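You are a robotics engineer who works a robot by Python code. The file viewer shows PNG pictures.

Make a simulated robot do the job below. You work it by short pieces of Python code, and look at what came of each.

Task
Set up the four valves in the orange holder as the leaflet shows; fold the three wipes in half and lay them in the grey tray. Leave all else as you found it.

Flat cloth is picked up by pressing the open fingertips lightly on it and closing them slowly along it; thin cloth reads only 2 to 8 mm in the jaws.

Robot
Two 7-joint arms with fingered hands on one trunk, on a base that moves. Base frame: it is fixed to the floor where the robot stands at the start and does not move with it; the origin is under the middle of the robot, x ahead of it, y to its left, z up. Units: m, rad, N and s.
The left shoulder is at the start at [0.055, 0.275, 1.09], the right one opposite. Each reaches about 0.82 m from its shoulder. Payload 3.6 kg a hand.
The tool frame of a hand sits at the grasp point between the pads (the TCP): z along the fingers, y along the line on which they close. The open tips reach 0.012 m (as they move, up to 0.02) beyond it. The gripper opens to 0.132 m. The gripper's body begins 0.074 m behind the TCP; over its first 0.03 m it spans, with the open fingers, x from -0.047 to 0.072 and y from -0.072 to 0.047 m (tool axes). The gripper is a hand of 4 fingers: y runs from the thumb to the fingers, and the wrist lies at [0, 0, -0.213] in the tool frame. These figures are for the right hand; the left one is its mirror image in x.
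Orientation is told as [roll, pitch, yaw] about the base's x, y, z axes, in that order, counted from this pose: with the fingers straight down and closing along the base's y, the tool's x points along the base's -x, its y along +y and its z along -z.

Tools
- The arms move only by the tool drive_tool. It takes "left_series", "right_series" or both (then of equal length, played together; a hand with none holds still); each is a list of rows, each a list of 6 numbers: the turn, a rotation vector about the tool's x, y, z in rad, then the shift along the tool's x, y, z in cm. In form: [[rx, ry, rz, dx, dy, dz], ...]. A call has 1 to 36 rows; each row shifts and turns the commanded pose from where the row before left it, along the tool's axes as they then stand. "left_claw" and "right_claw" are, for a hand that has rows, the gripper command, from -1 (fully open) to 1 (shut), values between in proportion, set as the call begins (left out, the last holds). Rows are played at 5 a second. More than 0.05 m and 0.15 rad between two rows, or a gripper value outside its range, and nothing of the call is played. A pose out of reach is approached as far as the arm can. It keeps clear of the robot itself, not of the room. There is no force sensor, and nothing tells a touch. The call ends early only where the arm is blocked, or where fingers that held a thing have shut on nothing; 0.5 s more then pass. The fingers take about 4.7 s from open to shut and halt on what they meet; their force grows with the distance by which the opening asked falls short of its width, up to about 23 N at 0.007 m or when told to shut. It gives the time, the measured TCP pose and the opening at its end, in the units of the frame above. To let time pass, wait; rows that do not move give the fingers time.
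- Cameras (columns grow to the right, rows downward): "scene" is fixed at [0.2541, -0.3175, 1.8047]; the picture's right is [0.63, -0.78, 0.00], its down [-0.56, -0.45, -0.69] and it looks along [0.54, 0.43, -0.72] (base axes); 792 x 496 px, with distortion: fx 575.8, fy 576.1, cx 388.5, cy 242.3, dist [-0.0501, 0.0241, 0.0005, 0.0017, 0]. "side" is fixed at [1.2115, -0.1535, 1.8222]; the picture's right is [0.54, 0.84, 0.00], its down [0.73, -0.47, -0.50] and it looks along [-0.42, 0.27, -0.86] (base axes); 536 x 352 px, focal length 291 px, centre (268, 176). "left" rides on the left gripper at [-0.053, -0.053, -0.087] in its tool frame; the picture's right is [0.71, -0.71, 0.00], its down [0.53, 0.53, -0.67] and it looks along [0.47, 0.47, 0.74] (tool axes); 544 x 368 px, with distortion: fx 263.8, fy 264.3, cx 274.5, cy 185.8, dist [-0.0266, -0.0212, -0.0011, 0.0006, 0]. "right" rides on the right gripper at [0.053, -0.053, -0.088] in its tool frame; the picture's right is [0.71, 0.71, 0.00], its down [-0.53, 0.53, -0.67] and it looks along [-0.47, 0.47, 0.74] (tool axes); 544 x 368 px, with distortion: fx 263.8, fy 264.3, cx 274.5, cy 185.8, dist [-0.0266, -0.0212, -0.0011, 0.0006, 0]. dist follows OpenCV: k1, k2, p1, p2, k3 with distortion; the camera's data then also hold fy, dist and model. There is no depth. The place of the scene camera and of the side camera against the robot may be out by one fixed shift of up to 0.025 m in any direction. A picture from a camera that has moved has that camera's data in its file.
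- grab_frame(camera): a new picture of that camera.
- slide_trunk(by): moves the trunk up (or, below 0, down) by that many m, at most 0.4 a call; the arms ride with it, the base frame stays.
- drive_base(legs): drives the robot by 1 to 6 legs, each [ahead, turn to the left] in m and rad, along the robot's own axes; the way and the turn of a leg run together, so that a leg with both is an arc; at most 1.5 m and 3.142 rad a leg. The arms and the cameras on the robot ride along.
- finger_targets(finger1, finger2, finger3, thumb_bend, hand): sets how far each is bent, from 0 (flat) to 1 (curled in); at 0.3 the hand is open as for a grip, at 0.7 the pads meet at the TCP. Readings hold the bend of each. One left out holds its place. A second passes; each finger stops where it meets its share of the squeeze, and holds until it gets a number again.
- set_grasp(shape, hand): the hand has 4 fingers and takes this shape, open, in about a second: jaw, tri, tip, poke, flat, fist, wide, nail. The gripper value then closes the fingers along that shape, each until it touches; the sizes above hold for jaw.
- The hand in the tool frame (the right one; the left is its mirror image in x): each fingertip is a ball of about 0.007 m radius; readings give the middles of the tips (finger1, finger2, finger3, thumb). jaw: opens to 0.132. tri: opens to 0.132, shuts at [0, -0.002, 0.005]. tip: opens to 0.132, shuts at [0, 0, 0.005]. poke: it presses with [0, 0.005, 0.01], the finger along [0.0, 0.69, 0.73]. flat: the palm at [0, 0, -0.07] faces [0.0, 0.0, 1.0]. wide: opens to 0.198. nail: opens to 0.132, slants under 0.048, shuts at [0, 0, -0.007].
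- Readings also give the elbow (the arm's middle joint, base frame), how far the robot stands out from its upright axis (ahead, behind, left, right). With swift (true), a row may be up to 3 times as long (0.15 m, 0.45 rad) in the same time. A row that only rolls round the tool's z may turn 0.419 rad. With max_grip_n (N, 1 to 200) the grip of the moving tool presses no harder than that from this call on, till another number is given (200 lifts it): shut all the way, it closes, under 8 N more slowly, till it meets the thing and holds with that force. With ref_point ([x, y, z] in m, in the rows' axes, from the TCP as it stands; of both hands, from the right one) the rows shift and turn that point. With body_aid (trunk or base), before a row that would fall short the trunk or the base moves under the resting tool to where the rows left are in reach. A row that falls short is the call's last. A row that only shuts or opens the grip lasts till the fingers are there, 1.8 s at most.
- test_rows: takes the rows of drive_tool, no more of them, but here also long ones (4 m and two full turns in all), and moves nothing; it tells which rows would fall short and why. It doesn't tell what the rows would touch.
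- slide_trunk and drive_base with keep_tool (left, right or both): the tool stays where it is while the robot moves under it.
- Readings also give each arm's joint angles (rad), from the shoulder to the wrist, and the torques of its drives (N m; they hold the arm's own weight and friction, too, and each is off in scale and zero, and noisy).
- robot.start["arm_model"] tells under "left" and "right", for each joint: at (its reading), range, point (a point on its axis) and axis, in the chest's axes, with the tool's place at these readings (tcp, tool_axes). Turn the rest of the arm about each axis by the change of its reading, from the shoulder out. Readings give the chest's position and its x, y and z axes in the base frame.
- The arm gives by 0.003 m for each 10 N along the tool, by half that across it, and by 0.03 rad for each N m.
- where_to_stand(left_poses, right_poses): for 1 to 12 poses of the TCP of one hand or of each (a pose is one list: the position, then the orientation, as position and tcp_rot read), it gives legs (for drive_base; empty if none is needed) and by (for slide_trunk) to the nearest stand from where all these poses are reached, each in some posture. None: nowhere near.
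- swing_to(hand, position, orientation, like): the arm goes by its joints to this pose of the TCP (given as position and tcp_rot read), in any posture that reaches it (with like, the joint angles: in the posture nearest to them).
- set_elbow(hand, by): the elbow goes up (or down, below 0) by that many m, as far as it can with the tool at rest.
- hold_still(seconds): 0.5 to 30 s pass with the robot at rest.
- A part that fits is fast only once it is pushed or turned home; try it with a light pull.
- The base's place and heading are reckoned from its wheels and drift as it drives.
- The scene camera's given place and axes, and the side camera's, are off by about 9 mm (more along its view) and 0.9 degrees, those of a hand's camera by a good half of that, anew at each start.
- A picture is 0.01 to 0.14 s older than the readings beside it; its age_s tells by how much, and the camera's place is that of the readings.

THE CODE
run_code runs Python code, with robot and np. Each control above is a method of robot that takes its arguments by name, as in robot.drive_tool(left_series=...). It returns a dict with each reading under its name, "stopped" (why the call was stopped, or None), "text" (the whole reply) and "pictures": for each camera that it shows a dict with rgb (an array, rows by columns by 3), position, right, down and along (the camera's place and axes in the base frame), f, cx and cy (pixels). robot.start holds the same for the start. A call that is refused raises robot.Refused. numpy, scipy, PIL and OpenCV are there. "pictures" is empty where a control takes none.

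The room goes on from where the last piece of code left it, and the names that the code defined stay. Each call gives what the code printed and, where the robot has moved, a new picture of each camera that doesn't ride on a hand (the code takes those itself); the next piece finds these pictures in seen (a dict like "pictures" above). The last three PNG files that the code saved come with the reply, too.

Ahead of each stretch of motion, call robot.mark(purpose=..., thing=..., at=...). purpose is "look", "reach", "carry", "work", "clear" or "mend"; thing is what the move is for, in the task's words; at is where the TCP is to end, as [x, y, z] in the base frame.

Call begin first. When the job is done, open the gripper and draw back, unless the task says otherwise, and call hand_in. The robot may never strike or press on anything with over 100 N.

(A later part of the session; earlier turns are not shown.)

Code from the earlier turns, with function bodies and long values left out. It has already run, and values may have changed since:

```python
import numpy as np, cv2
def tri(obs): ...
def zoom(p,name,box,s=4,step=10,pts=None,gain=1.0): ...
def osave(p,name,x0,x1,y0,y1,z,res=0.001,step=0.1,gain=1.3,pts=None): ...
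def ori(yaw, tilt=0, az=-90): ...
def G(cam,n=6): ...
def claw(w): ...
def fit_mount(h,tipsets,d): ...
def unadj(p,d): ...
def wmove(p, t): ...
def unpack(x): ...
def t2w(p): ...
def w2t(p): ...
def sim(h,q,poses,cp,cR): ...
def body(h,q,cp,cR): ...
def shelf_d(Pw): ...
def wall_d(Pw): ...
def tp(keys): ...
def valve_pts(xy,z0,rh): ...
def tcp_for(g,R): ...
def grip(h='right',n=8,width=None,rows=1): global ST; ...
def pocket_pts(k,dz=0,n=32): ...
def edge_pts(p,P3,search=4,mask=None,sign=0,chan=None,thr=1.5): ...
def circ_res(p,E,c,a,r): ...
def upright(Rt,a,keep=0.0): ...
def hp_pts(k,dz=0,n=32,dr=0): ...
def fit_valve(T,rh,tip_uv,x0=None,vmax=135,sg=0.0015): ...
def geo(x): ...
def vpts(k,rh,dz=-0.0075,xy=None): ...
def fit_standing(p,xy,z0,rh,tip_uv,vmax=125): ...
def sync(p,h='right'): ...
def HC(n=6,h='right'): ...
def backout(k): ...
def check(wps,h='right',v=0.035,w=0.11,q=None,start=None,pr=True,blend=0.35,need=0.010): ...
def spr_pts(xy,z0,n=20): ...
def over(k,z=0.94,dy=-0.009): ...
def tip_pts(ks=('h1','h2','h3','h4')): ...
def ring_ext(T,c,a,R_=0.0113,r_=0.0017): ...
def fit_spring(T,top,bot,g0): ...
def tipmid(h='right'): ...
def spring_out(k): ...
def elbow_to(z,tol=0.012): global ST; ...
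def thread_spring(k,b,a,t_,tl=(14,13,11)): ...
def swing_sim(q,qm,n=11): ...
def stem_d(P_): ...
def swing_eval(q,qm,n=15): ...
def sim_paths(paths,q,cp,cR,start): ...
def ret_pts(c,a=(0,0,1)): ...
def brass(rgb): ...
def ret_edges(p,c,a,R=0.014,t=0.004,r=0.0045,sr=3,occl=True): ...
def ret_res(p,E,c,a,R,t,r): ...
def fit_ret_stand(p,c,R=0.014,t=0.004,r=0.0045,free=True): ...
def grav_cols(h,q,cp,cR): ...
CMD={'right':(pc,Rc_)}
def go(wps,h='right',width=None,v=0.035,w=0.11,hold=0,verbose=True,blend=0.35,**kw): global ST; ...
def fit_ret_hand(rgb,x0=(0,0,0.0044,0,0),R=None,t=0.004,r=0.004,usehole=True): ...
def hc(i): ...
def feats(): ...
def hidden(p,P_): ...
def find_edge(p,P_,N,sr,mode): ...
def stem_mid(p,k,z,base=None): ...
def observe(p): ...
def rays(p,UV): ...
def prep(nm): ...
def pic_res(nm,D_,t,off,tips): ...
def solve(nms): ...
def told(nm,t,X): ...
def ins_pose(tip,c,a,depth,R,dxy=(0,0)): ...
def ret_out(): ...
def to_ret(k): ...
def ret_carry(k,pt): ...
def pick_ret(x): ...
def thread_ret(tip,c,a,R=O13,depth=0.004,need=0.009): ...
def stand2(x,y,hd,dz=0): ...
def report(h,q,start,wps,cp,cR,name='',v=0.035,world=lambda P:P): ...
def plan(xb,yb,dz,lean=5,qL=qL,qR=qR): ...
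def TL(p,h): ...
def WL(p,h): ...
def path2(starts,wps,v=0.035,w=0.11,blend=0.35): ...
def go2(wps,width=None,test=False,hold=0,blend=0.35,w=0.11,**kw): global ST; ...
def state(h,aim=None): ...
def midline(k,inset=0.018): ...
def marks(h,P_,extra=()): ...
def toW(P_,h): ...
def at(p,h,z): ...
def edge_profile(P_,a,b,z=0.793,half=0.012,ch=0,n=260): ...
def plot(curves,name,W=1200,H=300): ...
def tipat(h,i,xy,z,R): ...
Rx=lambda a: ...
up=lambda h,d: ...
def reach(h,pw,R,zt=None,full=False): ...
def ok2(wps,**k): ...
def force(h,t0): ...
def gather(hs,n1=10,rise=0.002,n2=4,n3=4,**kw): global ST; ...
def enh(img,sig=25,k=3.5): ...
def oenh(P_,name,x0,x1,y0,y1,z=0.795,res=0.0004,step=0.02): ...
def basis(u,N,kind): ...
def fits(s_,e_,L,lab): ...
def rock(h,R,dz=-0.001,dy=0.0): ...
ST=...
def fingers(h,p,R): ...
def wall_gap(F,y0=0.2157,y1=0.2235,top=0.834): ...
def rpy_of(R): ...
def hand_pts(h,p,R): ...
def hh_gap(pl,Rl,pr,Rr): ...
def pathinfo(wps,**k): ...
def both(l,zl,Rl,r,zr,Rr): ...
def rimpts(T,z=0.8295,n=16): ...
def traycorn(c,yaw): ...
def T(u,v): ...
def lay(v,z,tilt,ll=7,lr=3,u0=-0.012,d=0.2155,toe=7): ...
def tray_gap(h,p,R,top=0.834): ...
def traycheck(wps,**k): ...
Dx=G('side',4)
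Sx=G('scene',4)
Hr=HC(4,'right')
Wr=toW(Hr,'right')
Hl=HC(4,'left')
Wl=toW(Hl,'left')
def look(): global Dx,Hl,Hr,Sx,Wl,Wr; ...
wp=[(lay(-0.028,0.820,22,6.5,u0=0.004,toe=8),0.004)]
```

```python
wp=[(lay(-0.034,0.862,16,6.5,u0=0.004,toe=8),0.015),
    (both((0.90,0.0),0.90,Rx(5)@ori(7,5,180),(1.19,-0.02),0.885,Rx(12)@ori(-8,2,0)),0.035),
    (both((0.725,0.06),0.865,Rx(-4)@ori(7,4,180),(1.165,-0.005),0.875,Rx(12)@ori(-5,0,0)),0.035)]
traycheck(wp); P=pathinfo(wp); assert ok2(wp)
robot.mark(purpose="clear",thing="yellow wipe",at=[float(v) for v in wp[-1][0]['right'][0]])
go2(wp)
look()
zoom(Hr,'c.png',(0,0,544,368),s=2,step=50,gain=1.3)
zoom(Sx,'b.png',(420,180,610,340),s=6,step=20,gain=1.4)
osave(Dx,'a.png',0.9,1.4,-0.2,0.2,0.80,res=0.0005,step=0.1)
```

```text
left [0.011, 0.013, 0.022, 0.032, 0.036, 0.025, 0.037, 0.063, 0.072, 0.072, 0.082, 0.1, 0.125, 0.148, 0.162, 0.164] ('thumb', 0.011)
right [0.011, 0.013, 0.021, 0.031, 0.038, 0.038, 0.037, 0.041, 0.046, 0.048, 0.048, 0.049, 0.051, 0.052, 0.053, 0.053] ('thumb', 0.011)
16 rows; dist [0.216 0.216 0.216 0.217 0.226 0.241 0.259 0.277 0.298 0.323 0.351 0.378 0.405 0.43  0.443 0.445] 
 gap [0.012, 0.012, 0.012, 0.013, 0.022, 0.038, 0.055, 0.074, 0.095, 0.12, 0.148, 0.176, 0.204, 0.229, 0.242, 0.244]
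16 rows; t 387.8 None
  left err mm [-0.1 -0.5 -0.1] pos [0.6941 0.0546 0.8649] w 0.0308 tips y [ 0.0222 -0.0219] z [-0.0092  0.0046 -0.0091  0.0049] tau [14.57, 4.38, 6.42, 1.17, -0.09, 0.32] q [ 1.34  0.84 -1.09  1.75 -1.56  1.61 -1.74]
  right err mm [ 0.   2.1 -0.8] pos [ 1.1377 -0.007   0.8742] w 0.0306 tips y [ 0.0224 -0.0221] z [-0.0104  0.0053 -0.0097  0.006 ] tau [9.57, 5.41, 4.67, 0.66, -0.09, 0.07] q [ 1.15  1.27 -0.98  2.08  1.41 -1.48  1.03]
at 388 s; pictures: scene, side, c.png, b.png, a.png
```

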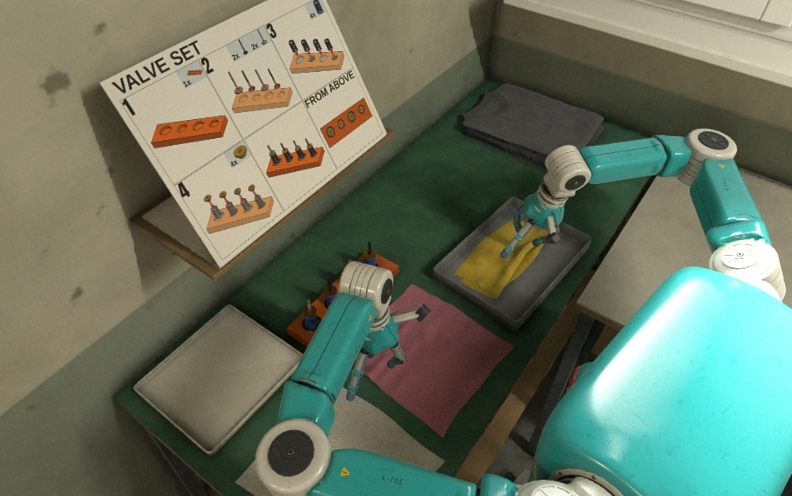

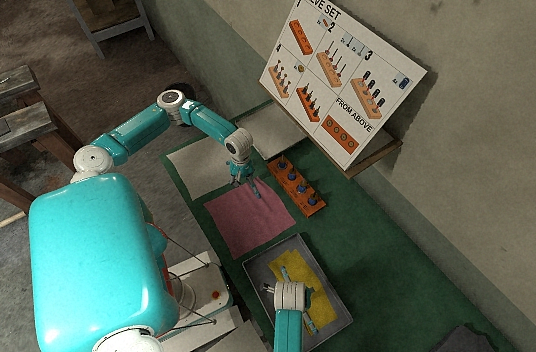

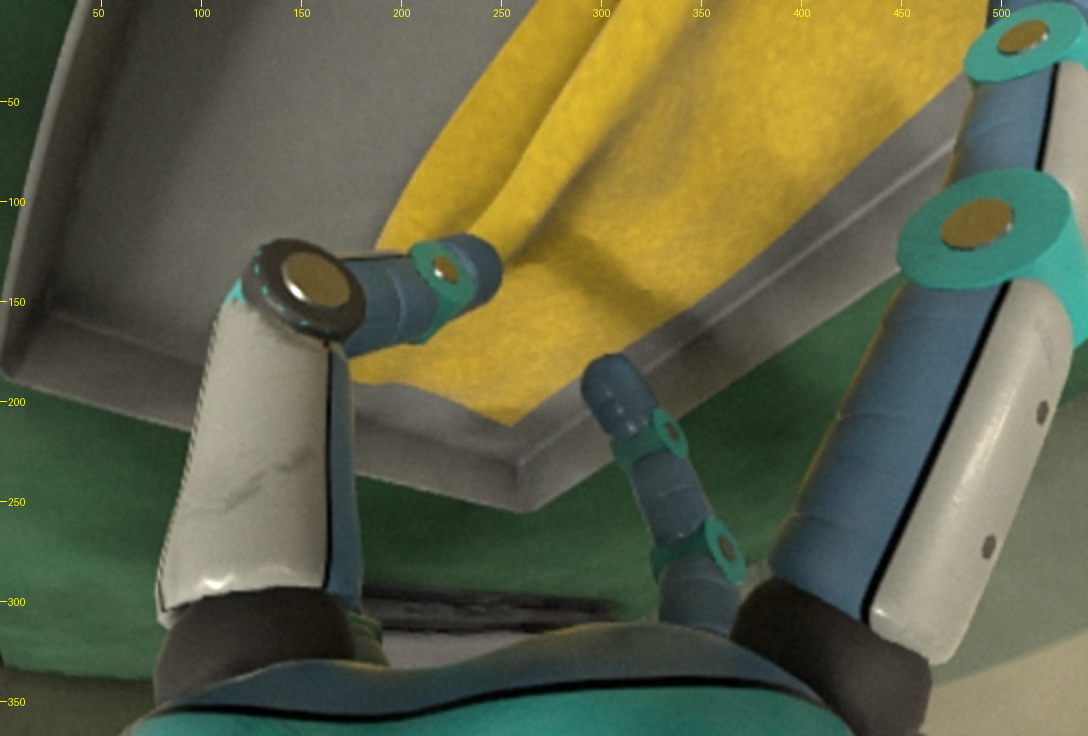

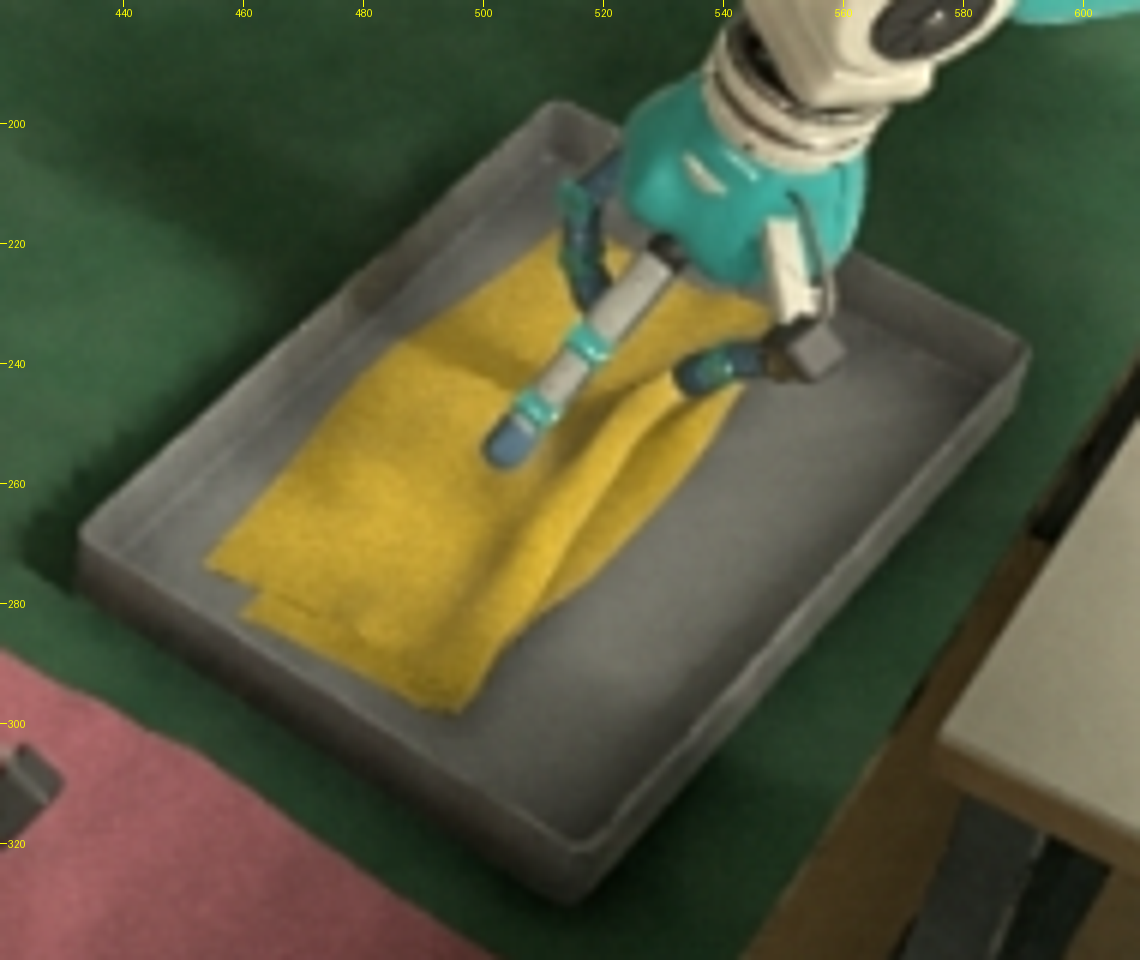

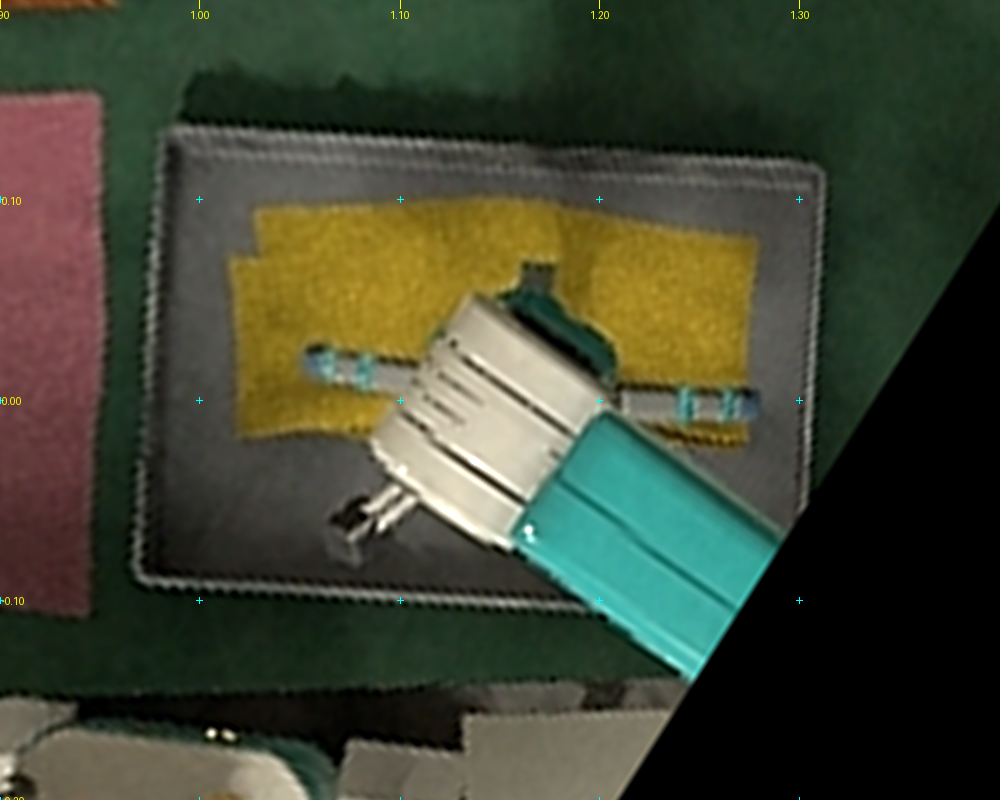

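```python
Hr=HC(8,'right'); Wr=toW(Hr,'right'); Sx=G('scene',8)
zoom(Hr,'c.png',(160,0,400,200),s=4.5,step=20,gain=1.3)
zoom(Sx,'b.png',(480,220,560,305),s=12,step=10,gain=1.3)
osave(Wr,'a.png',1.0,1.32,-0.08,0.13,0.80,res=0.0003,step=0.05)
```

```text
at 388 s; pictures: c.png, b.png, a.png
```

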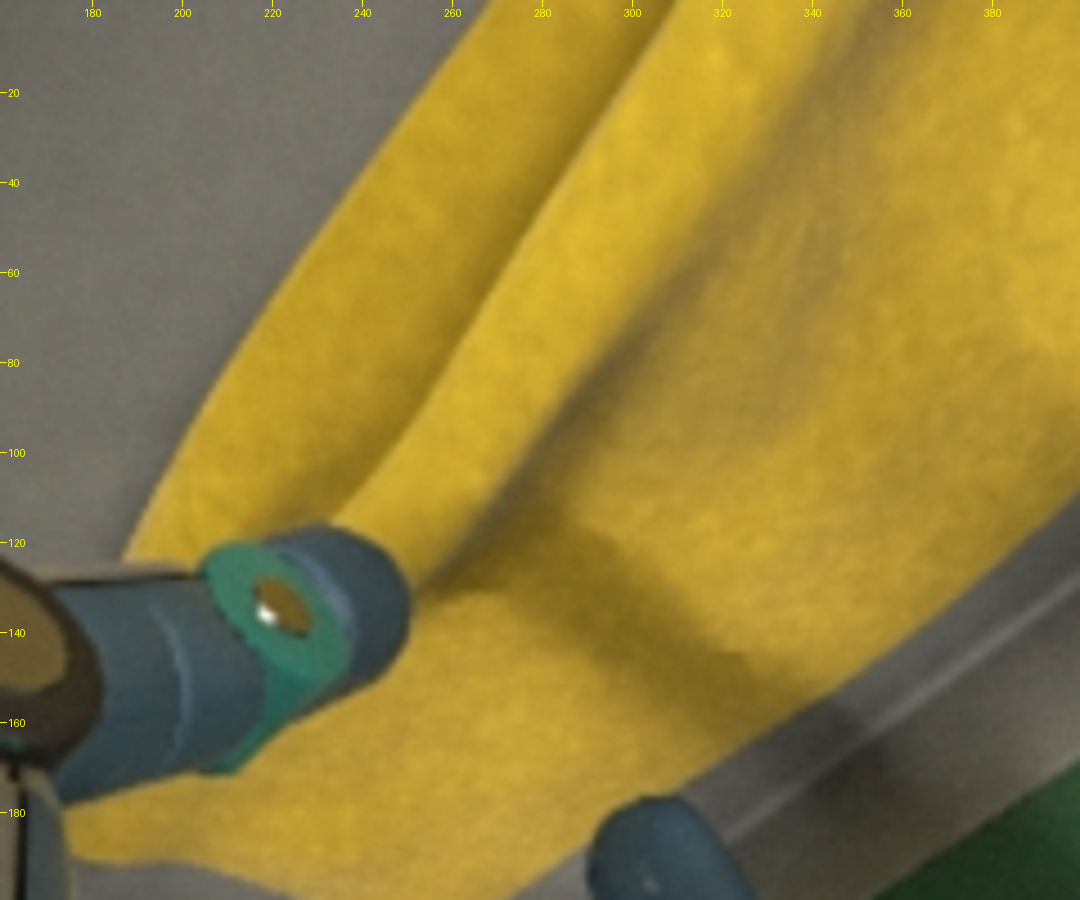

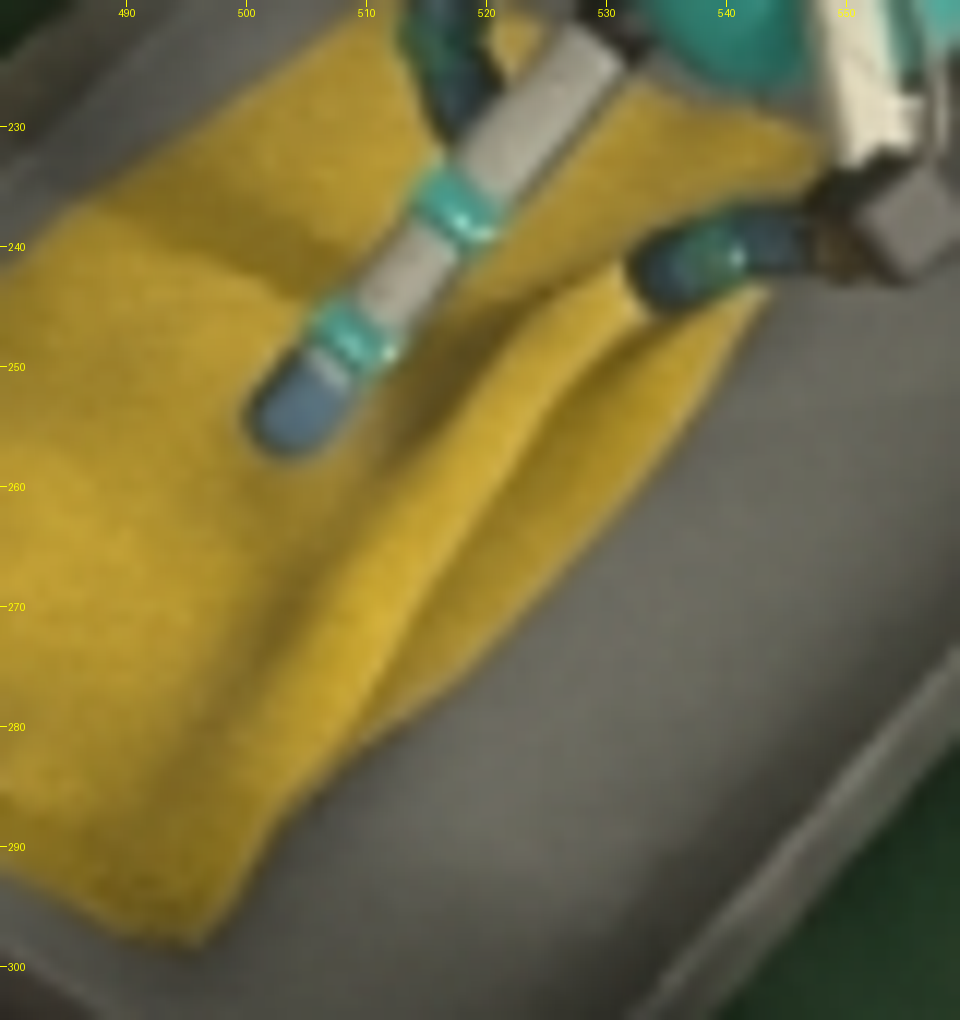

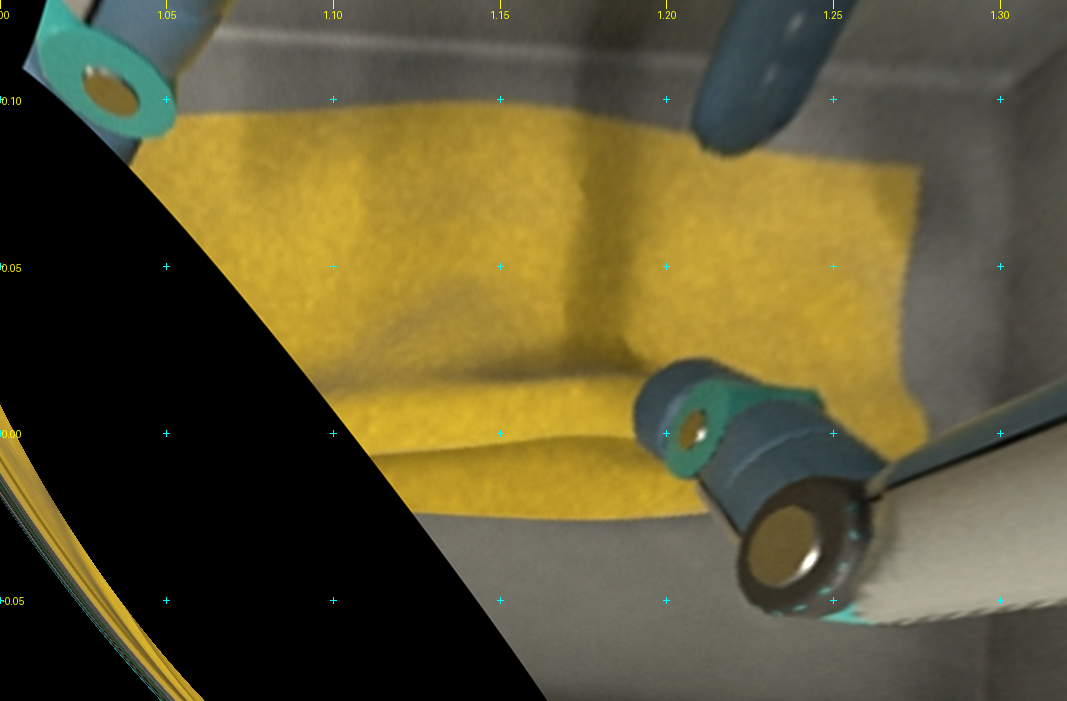

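```python
def curve3(Pa,ca,Pb,cb):
    cb=np.array(cb,float); s=np.linspace(0,len(cb)-1,200); cbd=np.c_[np.interp(s,range(len(cb)),cb[:,0]),np.interp(s,range(len(cb)),cb[:,1])]
    for a in ca:
        rs=[tri([(Pa,a),(Pb,b)]) for b in cbd]; i=int(np.argmin([r[1][0] for r in rs])); print('  ',np.round(rs[i][0],4),rs[i][1],i)
print('P1'); curve3(Wr,[(268,1),(245,30),(222,60),(202,95)],Sx,[(509,281.5),(518,276),(526,267),(533,259),(539,251),(543.5,244)])
print('P2 front'); curve3(Wr,[(309,1),(290,30),(270,60),(250,95)],Sx,[(504,287),(509,281),(513,272),(519,263),(525,254),(529,249),(533,246.5)])
print('P2 crest'); curve3(Wr,[(343,2),(325,35),(303,60),(280,92)],Sx,[(499,286),(504,275),(509,266),(515,257),(521,249),(526,244),(531,241)])
```

```text
P1
   [ 1.1265 -0.0174  0.7785] [0.0, 0.0] 40
   [ 1.1418 -0.0251  0.8007] [0.0, 0.0] 79
   [ 1.1547 -0.0321  0.8215] [0.0, 0.0] 119
   [ 1.1889 -0.0248  0.7982] [0.0, 0.0] 135
P2 front
   [ 1.1109 -0.0128  0.8158] [0.0, 0.0] 80
   [ 1.1255 -0.0116  0.8157] [0.0, 0.0] 95
   [ 1.1432 -0.0095  0.8136] [0.0, 0.0] 111
   [ 1.1614 -0.0109  0.8239] [0.0, 0.0] 143
P2 crest
   [1.101  0.0014 0.8139] [0.0, 0.0] 57
   [1.1161 0.0015 0.8216] [0.0, 0.0] 80
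   [1.1326 0.0049 0.8141] [0.0001, 0.0001] 90
   [1.1535 0.0057 0.8162] [0.0001, 0.0001] 114
at 388 s; pictures: none, as the robot has not moved
```

```python
Rs_=Rx(10)@ori(-4,0,0)
wp=[({'right':tipat('right',3,(1.152,0.036),0.835,Rs_)},0.02),
    ({'right':tipat('right',3,(1.152,0.028),0.8125,Rs_)},0.008),
    ({'right':tipat('right',3,(1.151,-0.005),0.8130,Rs_)},0.008),
    ({'right':tipat('right',3,(1.150,-0.030),0.8135,Rs_)},0.008),
    ({'right':tipat('right',3,(1.148,-0.036),0.850,Rs_)},0.015)]
traycheck(wp,blend=0.15); assert ok2(wp,blend=0.15)
robot.mark(purpose="work",thing="yellow wipe",at=[float(v) for v in wp[-1][0]['right'][0]])
go2(wp,blend=0.15)
look()
zoom(Sx,'b.png',(420,180,610,340),s=6,step=20,gain=1.4)
osave(Wr,'c.png',1.0,1.32,-0.08,0.13,0.80,res=0.0003,step=0.05)
osave(Dx,'a.png',0.9,1.4,-0.2,0.2,0.80,res=0.0005,step=0.1)
```

```text
right [0.052, 0.049, 0.047, 0.031, 0.024, 0.022, 0.023, 0.028, 0.035, 0.043, 0.043, 0.042, 0.04, 0.033, 0.029, 0.034, 0.04, 0.043] ('far', 0.022)
18 rows; t 391.6 None
  right err mm [-0.1  2.  -0.5] pos [ 1.1221 -0.0175  0.8593] w 0.0306 tips y [ 0.0224 -0.0221] z [-0.0104  0.0053 -0.0097  0.006 ] tau [10.1, 4.99, 4.82, 0.84, 0.05, -0.07] q [ 1.15  1.23 -1.    2.1   1.39 -1.49  1.07]
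at 392 s; pictures: scene, side, b.png, c.png, a.png
```

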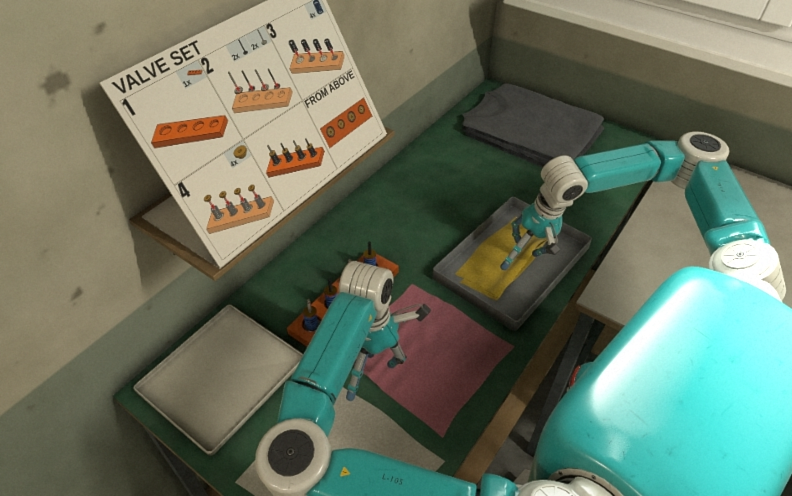

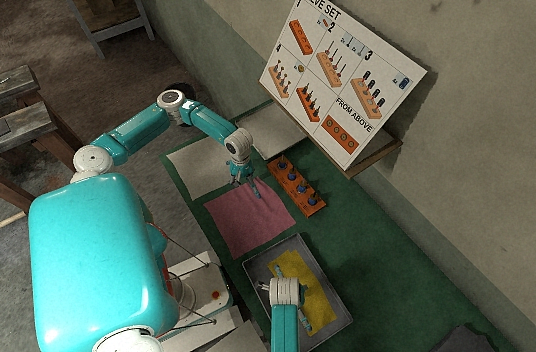

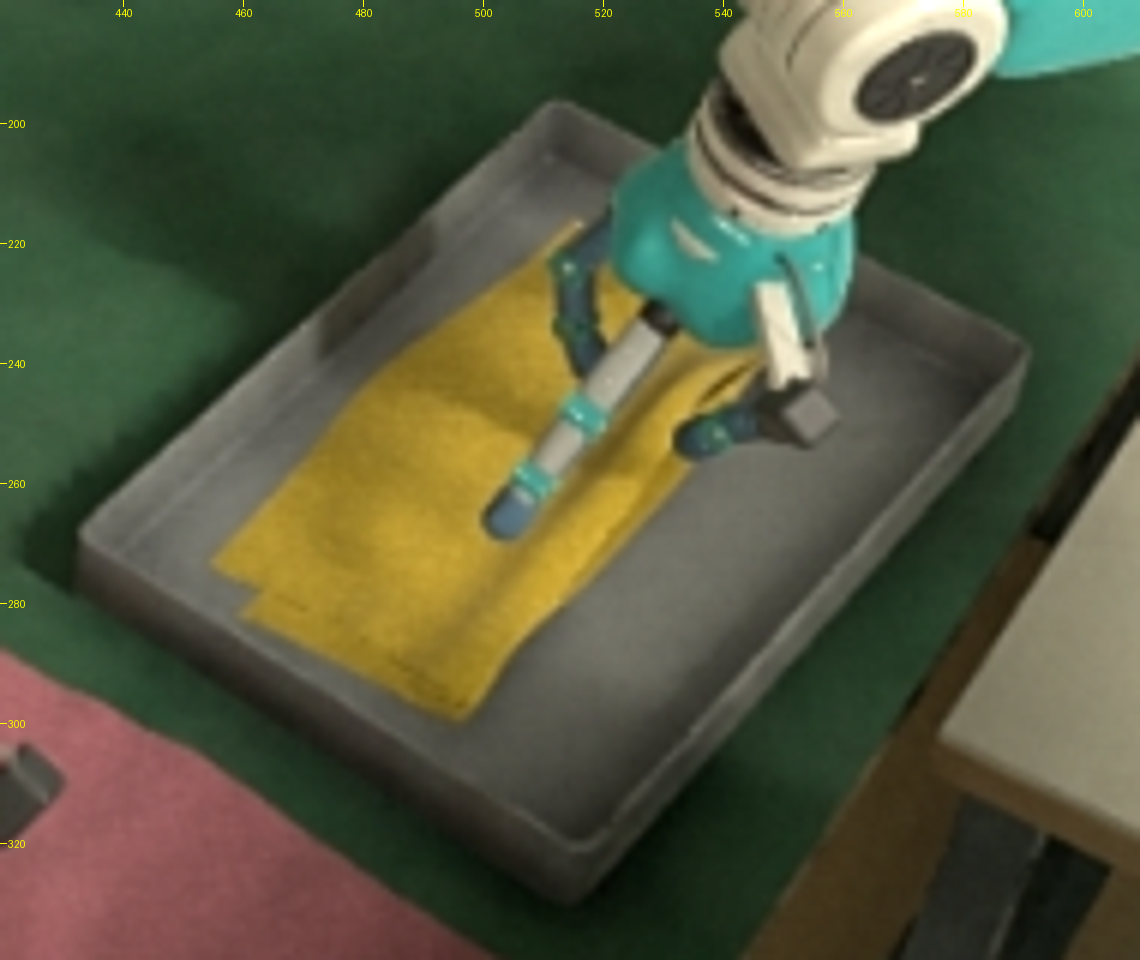

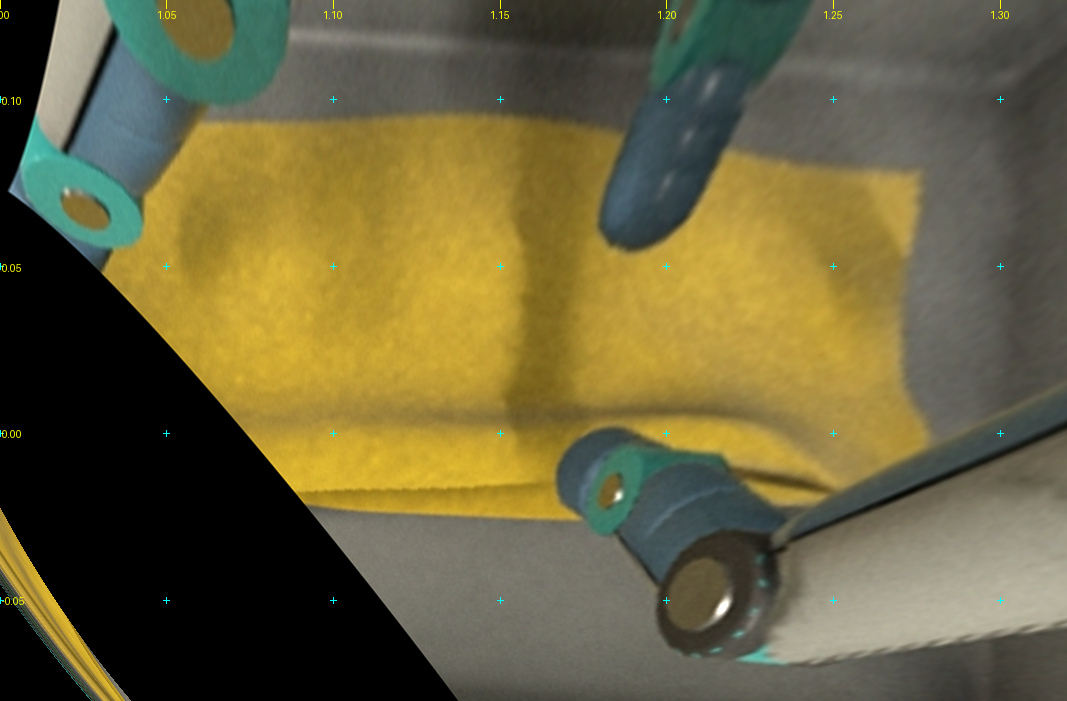

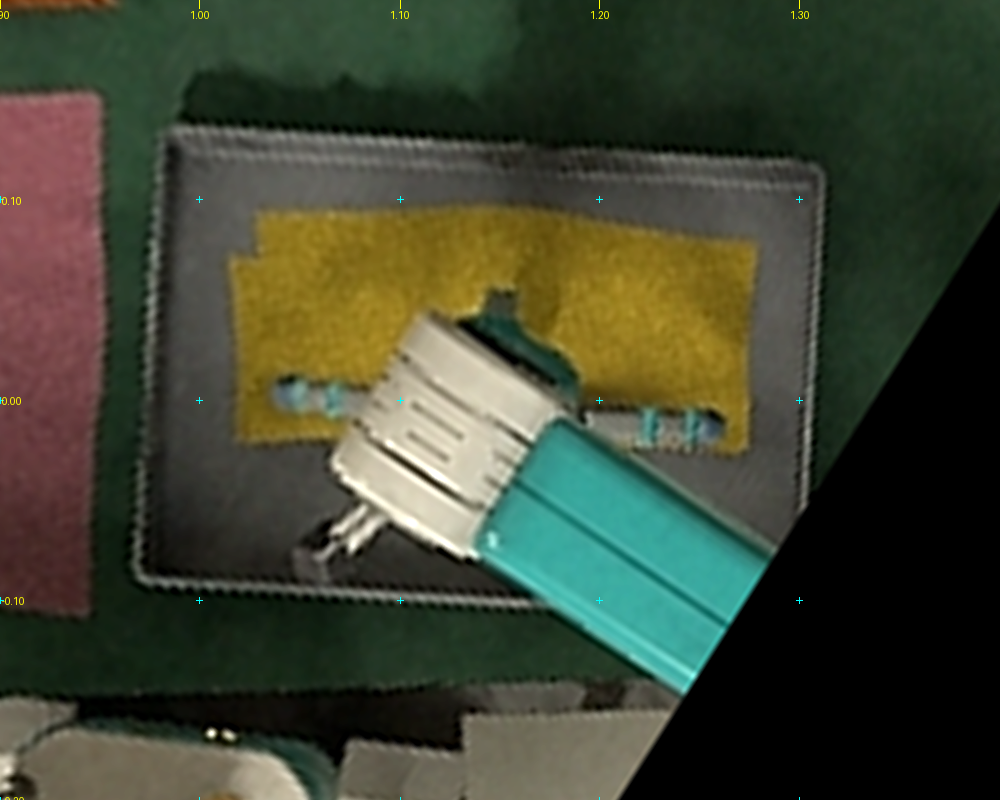

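```python
wp=[({'right':tipat('right',3,(1.150,0.034),0.832,Rs_)},0.02),
    ({'right':tipat('right',3,(1.150,0.032),0.8108,Rs_)},0.007),
    ({'right':tipat('right',3,(1.149,0.015),0.8108,Rs_)},0.005)]
traycheck(wp,blend=0.15); assert ok2(wp,blend=0.15)
robot.mark(purpose="work",thing="yellow wipe",at=[float(v) for v in wp[-1][0]['right'][0]])
t0r=np.array(ST['right_joint torques'])
go2(wp,blend=0.15); print(force('right',t0r))
look()
zoom(Sx,'b.png',(420,180,610,340),s=6,step=20,gain=1.4)
osave(Wr,'c.png',1.0,1.32,-0.08,0.13,0.80,res=0.0003,step=0.05)
osave(Dx,'a.png',0.9,1.4,-0.2,0.2,0.80,res=0.0005,step=0.1)
```

```text
right [0.047, 0.051, 0.05, 0.034, 0.024, 0.021, 0.019, 0.02, 0.024, 0.029, 0.033, 0.035] ('far', 0.019)
12 rows; t 394.3 None
  right err mm [ 0.5  2.3 -0.7] pos [1.1234 0.0338 0.8198] w 0.0306 tips y [ 0.0224 -0.0221] z [-0.0104  0.0053 -0.0097  0.006 ] tau [11.14, 5.4, 5.14, 1.65, 0.04, 0.01] q [ 1.13  1.09 -1.05  1.88  1.3  -1.44  0.96]
-2.0
at 394 s; pictures: scene, side, b.png, c.png, a.png
```

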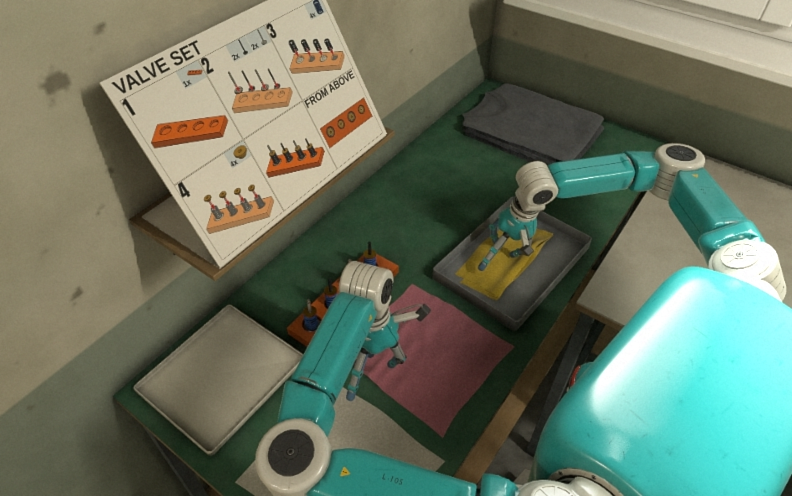

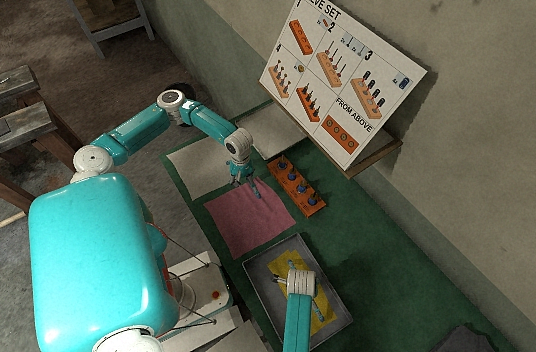

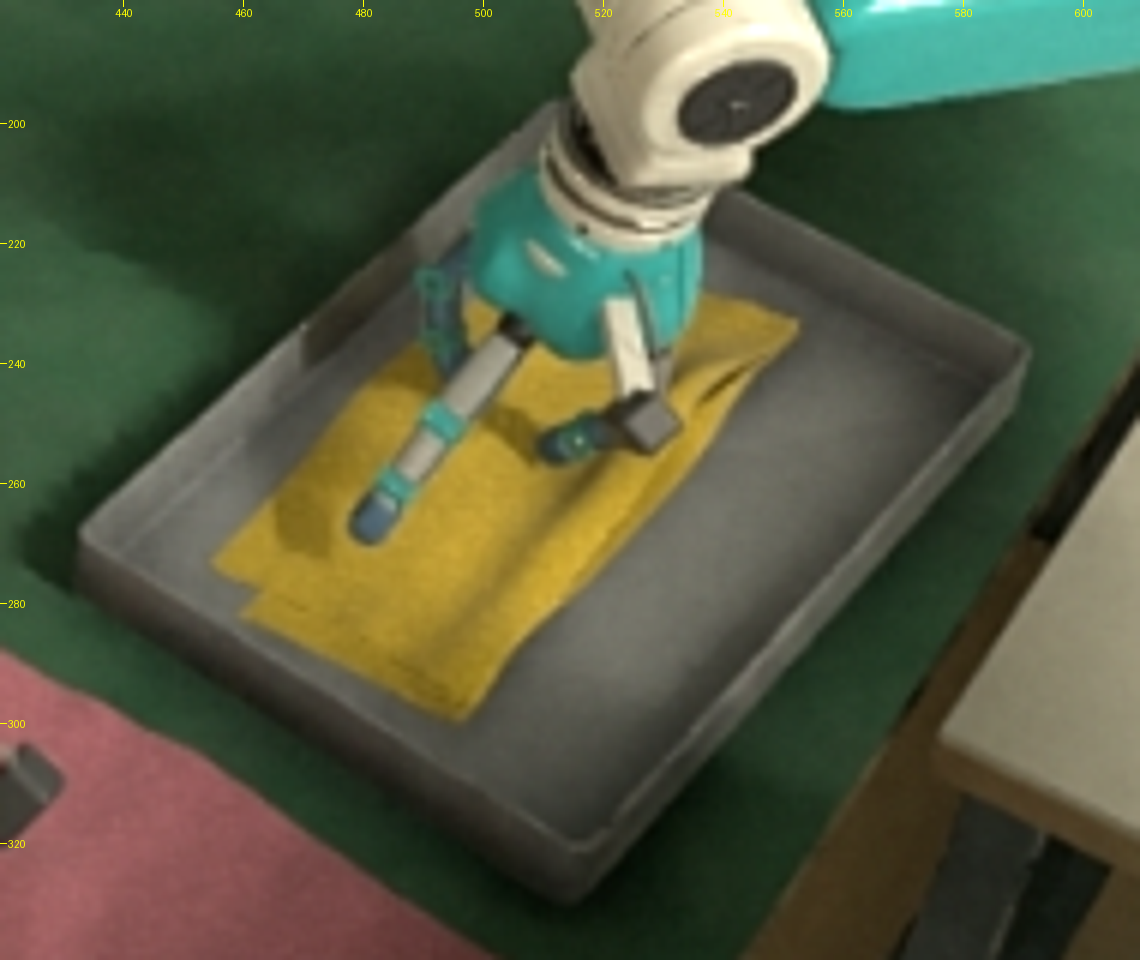

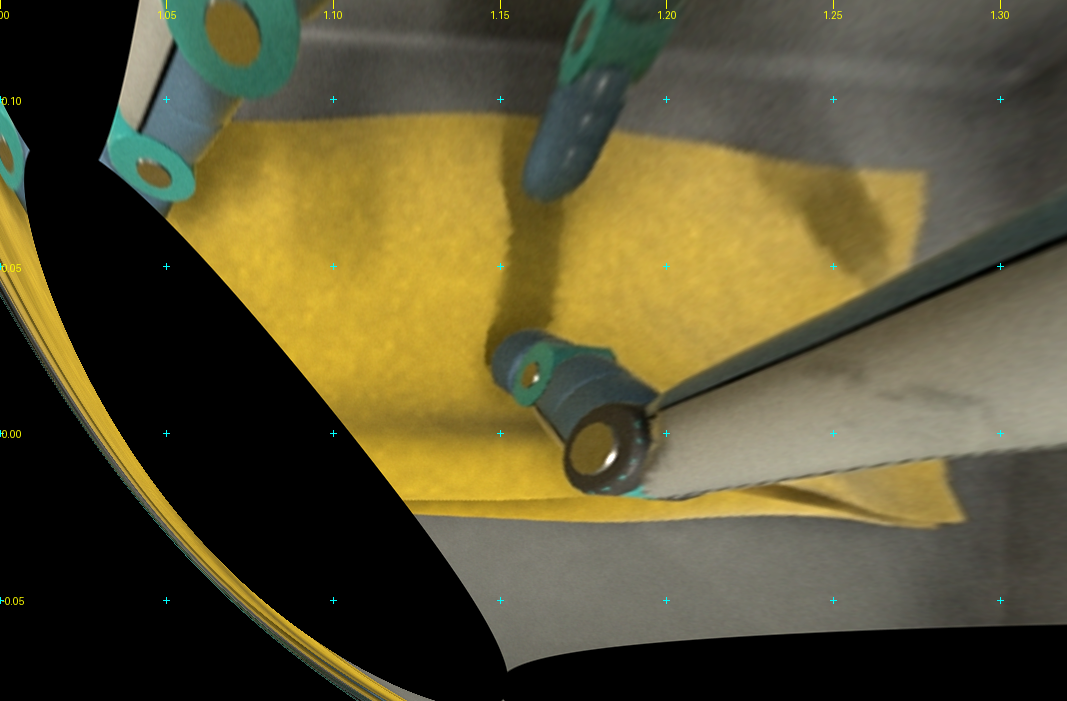

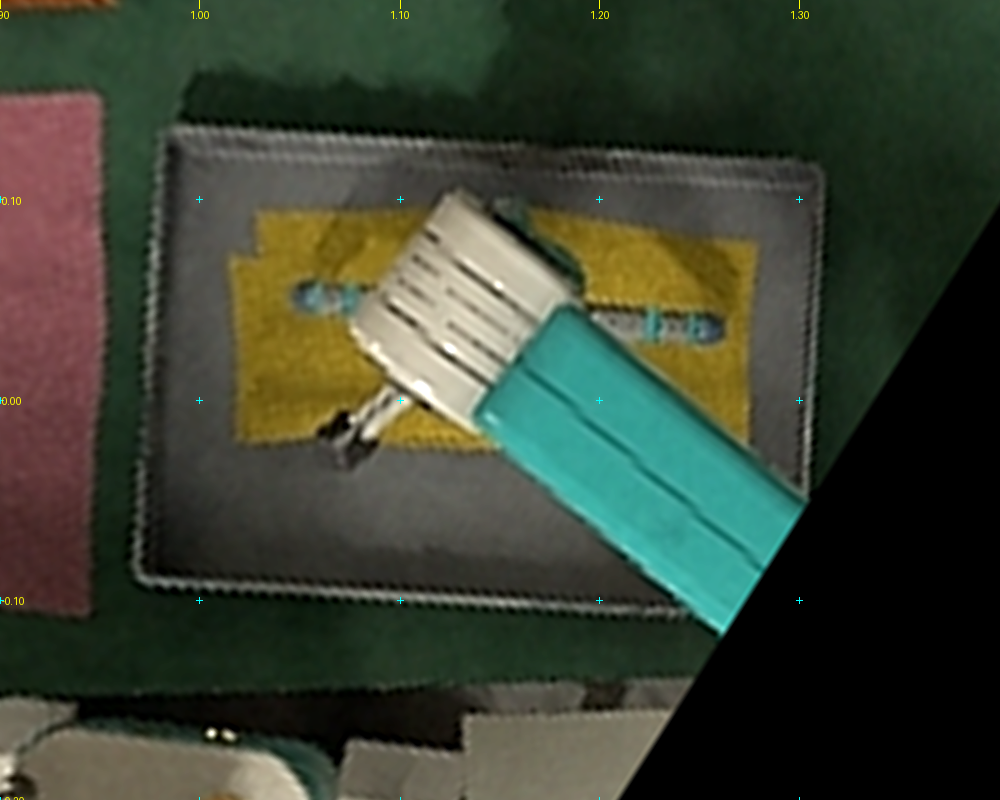

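```python
wp=[({'right':tipat('right',3,(1.150,0.033),0.8125,Rs_)},0.01),
    ({'right':tipat('right',3,(1.150,0.032),0.8078,Rs_)},0.004),
    ({'right':tipat('right',3,(1.149,0.016),0.8078,Rs_)},0.005)]
assert ok2(wp,blend=0.12)
robot.mark(purpose="work",thing="yellow wipe",at=[float(v) for v in wp[-1][0]['right'][0]])
t0r=np.array(ST['right_joint torques'])
go2(wp,blend=0.12); print(force('right',t0r))
look()
zoom(Sx,'b.png',(420,180,610,340),s=6,step=20,gain=1.4)
osave(Wr,'c.png',1.0,1.32,-0.08,0.13,0.80,res=0.0003,step=0.05)
osave(Dx,'a.png',0.9,1.4,-0.2,0.2,0.80,res=0.0005,step=0.1)
```

```text
8 rows; t 396.2 None
  right err mm [0.3 1.8 0.4] pos [1.1231 0.0343 0.8179] w 0.0306 tips y [ 0.0224 -0.0207] z [-0.0104  0.0053 -0.0097  0.0055] tau [11.07, 5.02, 4.34, 1.17, 0.21, -0.11] q [ 1.14  1.1  -1.08  1.87  1.31 -1.43  0.96]
1.2
at 396 s; pictures: scene, side, b.png, c.png, a.png
```

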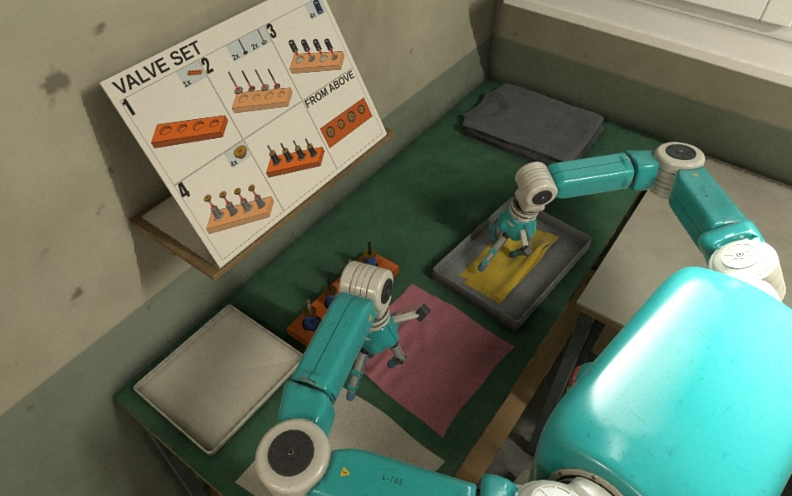

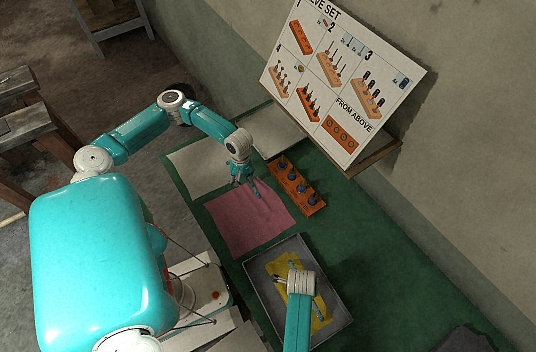

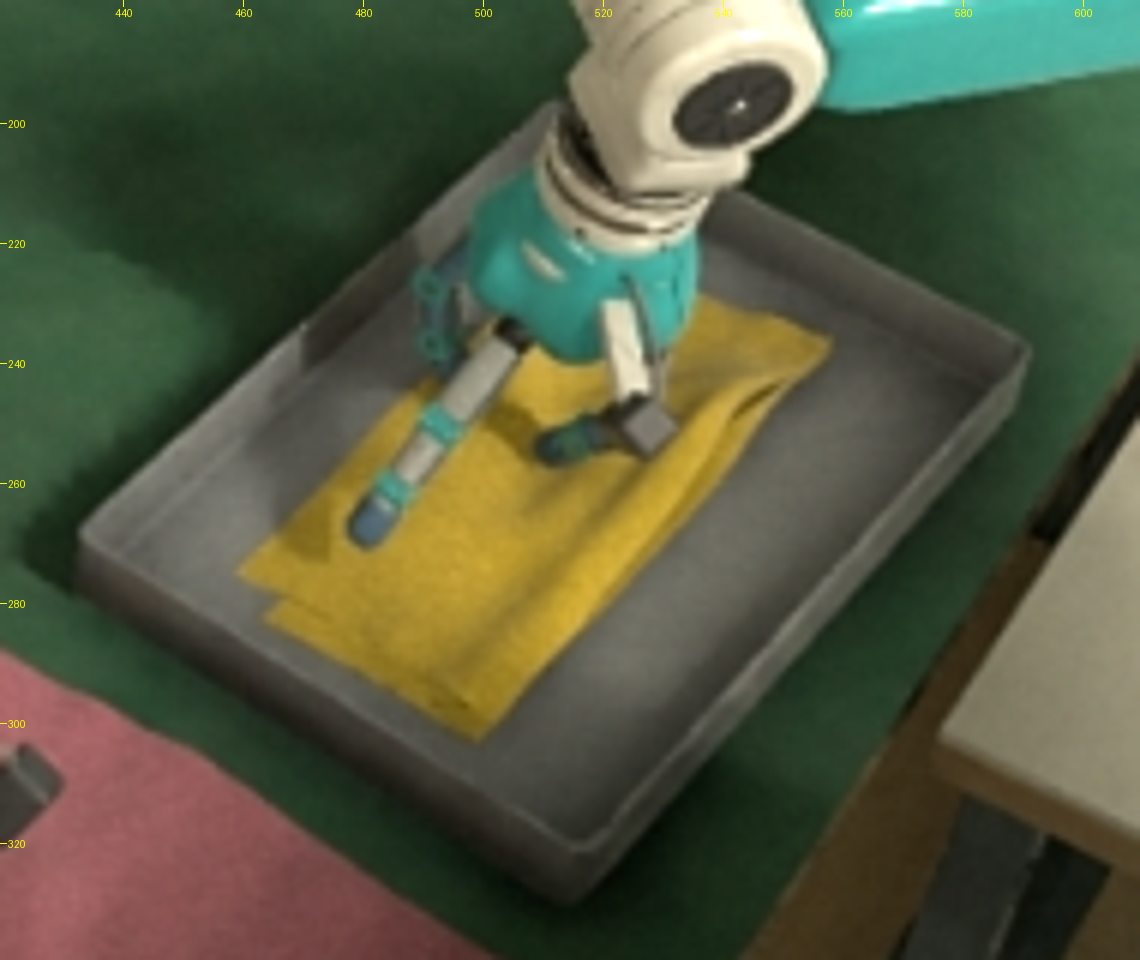

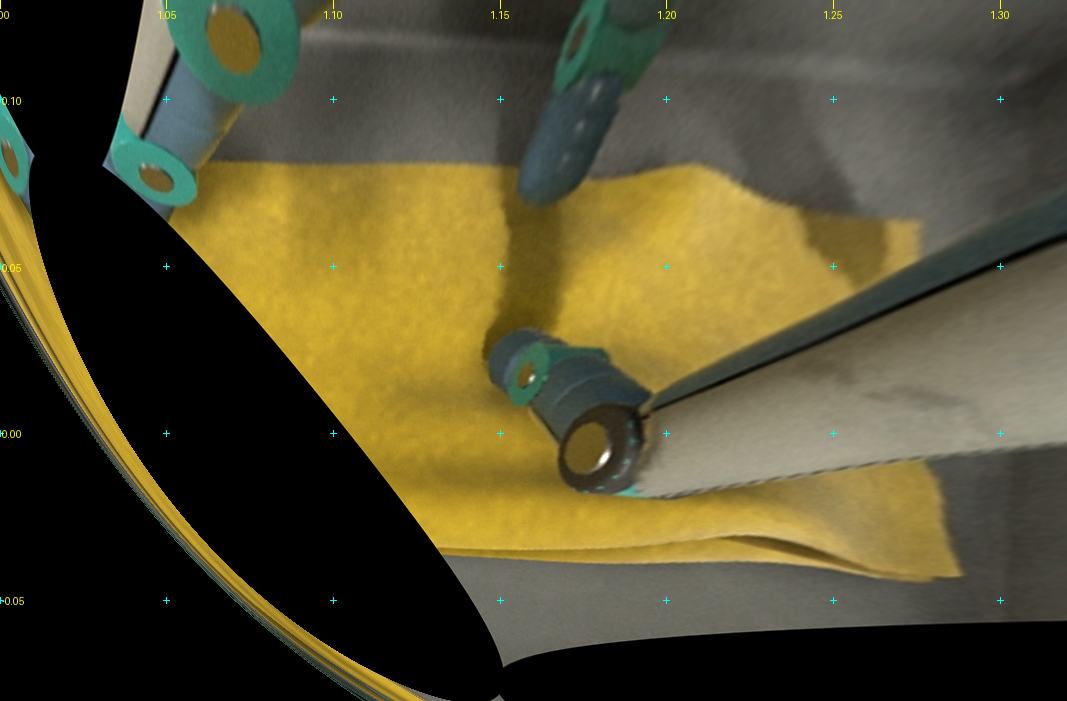

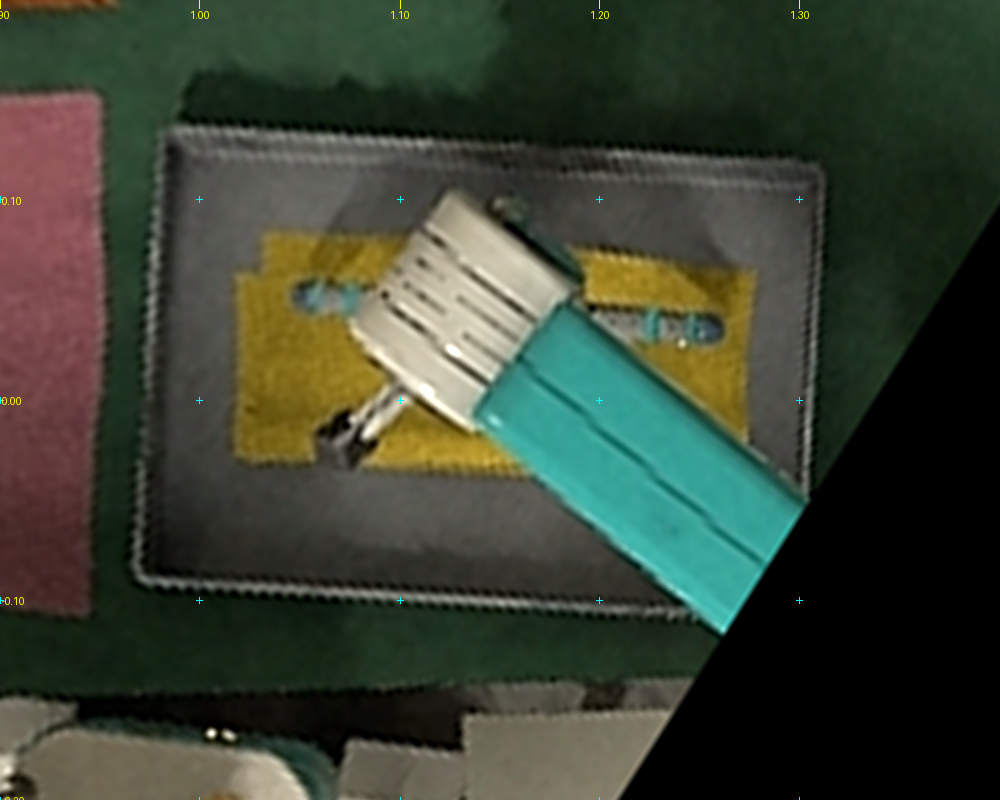

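```python
ORp=Rx(-4)@ori(-7,1,0); OLp=Rx(-4)@ori(7,4,180)
p0=CMD['right'][0]
wp=[({'right':(p0+[0,0,0.03],Rs_)},0.015),
    ({'right':(at((1.10,0.04,0.8),'right',0.885),Rx(4)@ori(-6,0,0))},0.03),
    ({'right':(at((0.945,0.055,0.8),'right',0.872),ORp)},0.035)]
traycheck(wp); assert ok2(wp)
print(hh_gap(*CMD['left'],*wp[-1][0]['right']))
robot.mark(purpose="reach",thing="pink wipe",at=[float(v) for v in wp[-1][0]['right'][0]])
go2(wp)
look()
osave(Wl,'b.png',0.62,0.86,-0.06,0.2,0.794,res=0.0003,step=0.05)
osave(Wr,'c.png',0.8,1.05,-0.06,0.2,0.794,res=0.0003,step=0.05)
osave(Dx,'a.png',0.65,1.35,-0.2,0.22,0.797,res=0.0006,step=0.1)
```

```text
right [0.034, 0.035, 0.039, 0.046, 0.051, 0.05, 0.054, 0.047, 0.029, 0.03, 0.039, 0.041] ('far', 0.029)
0.015
12 rows; t 399.0 None
  right err mm [-0.3  2.3 -0.5] pos [0.9169 0.0514 0.8715] w 0.0301 tips y [ 0.0224 -0.0224] z [-0.0104  0.0053 -0.0097  0.0061] tau [13.82, 3.54, 4.93, 1.29, 0.16, -0.13] q [ 1.47  0.52 -1.12  1.44  1.53 -1.7   1.2 ]
at 399 s; pictures: scene, side, b.png, c.png, a.png
```

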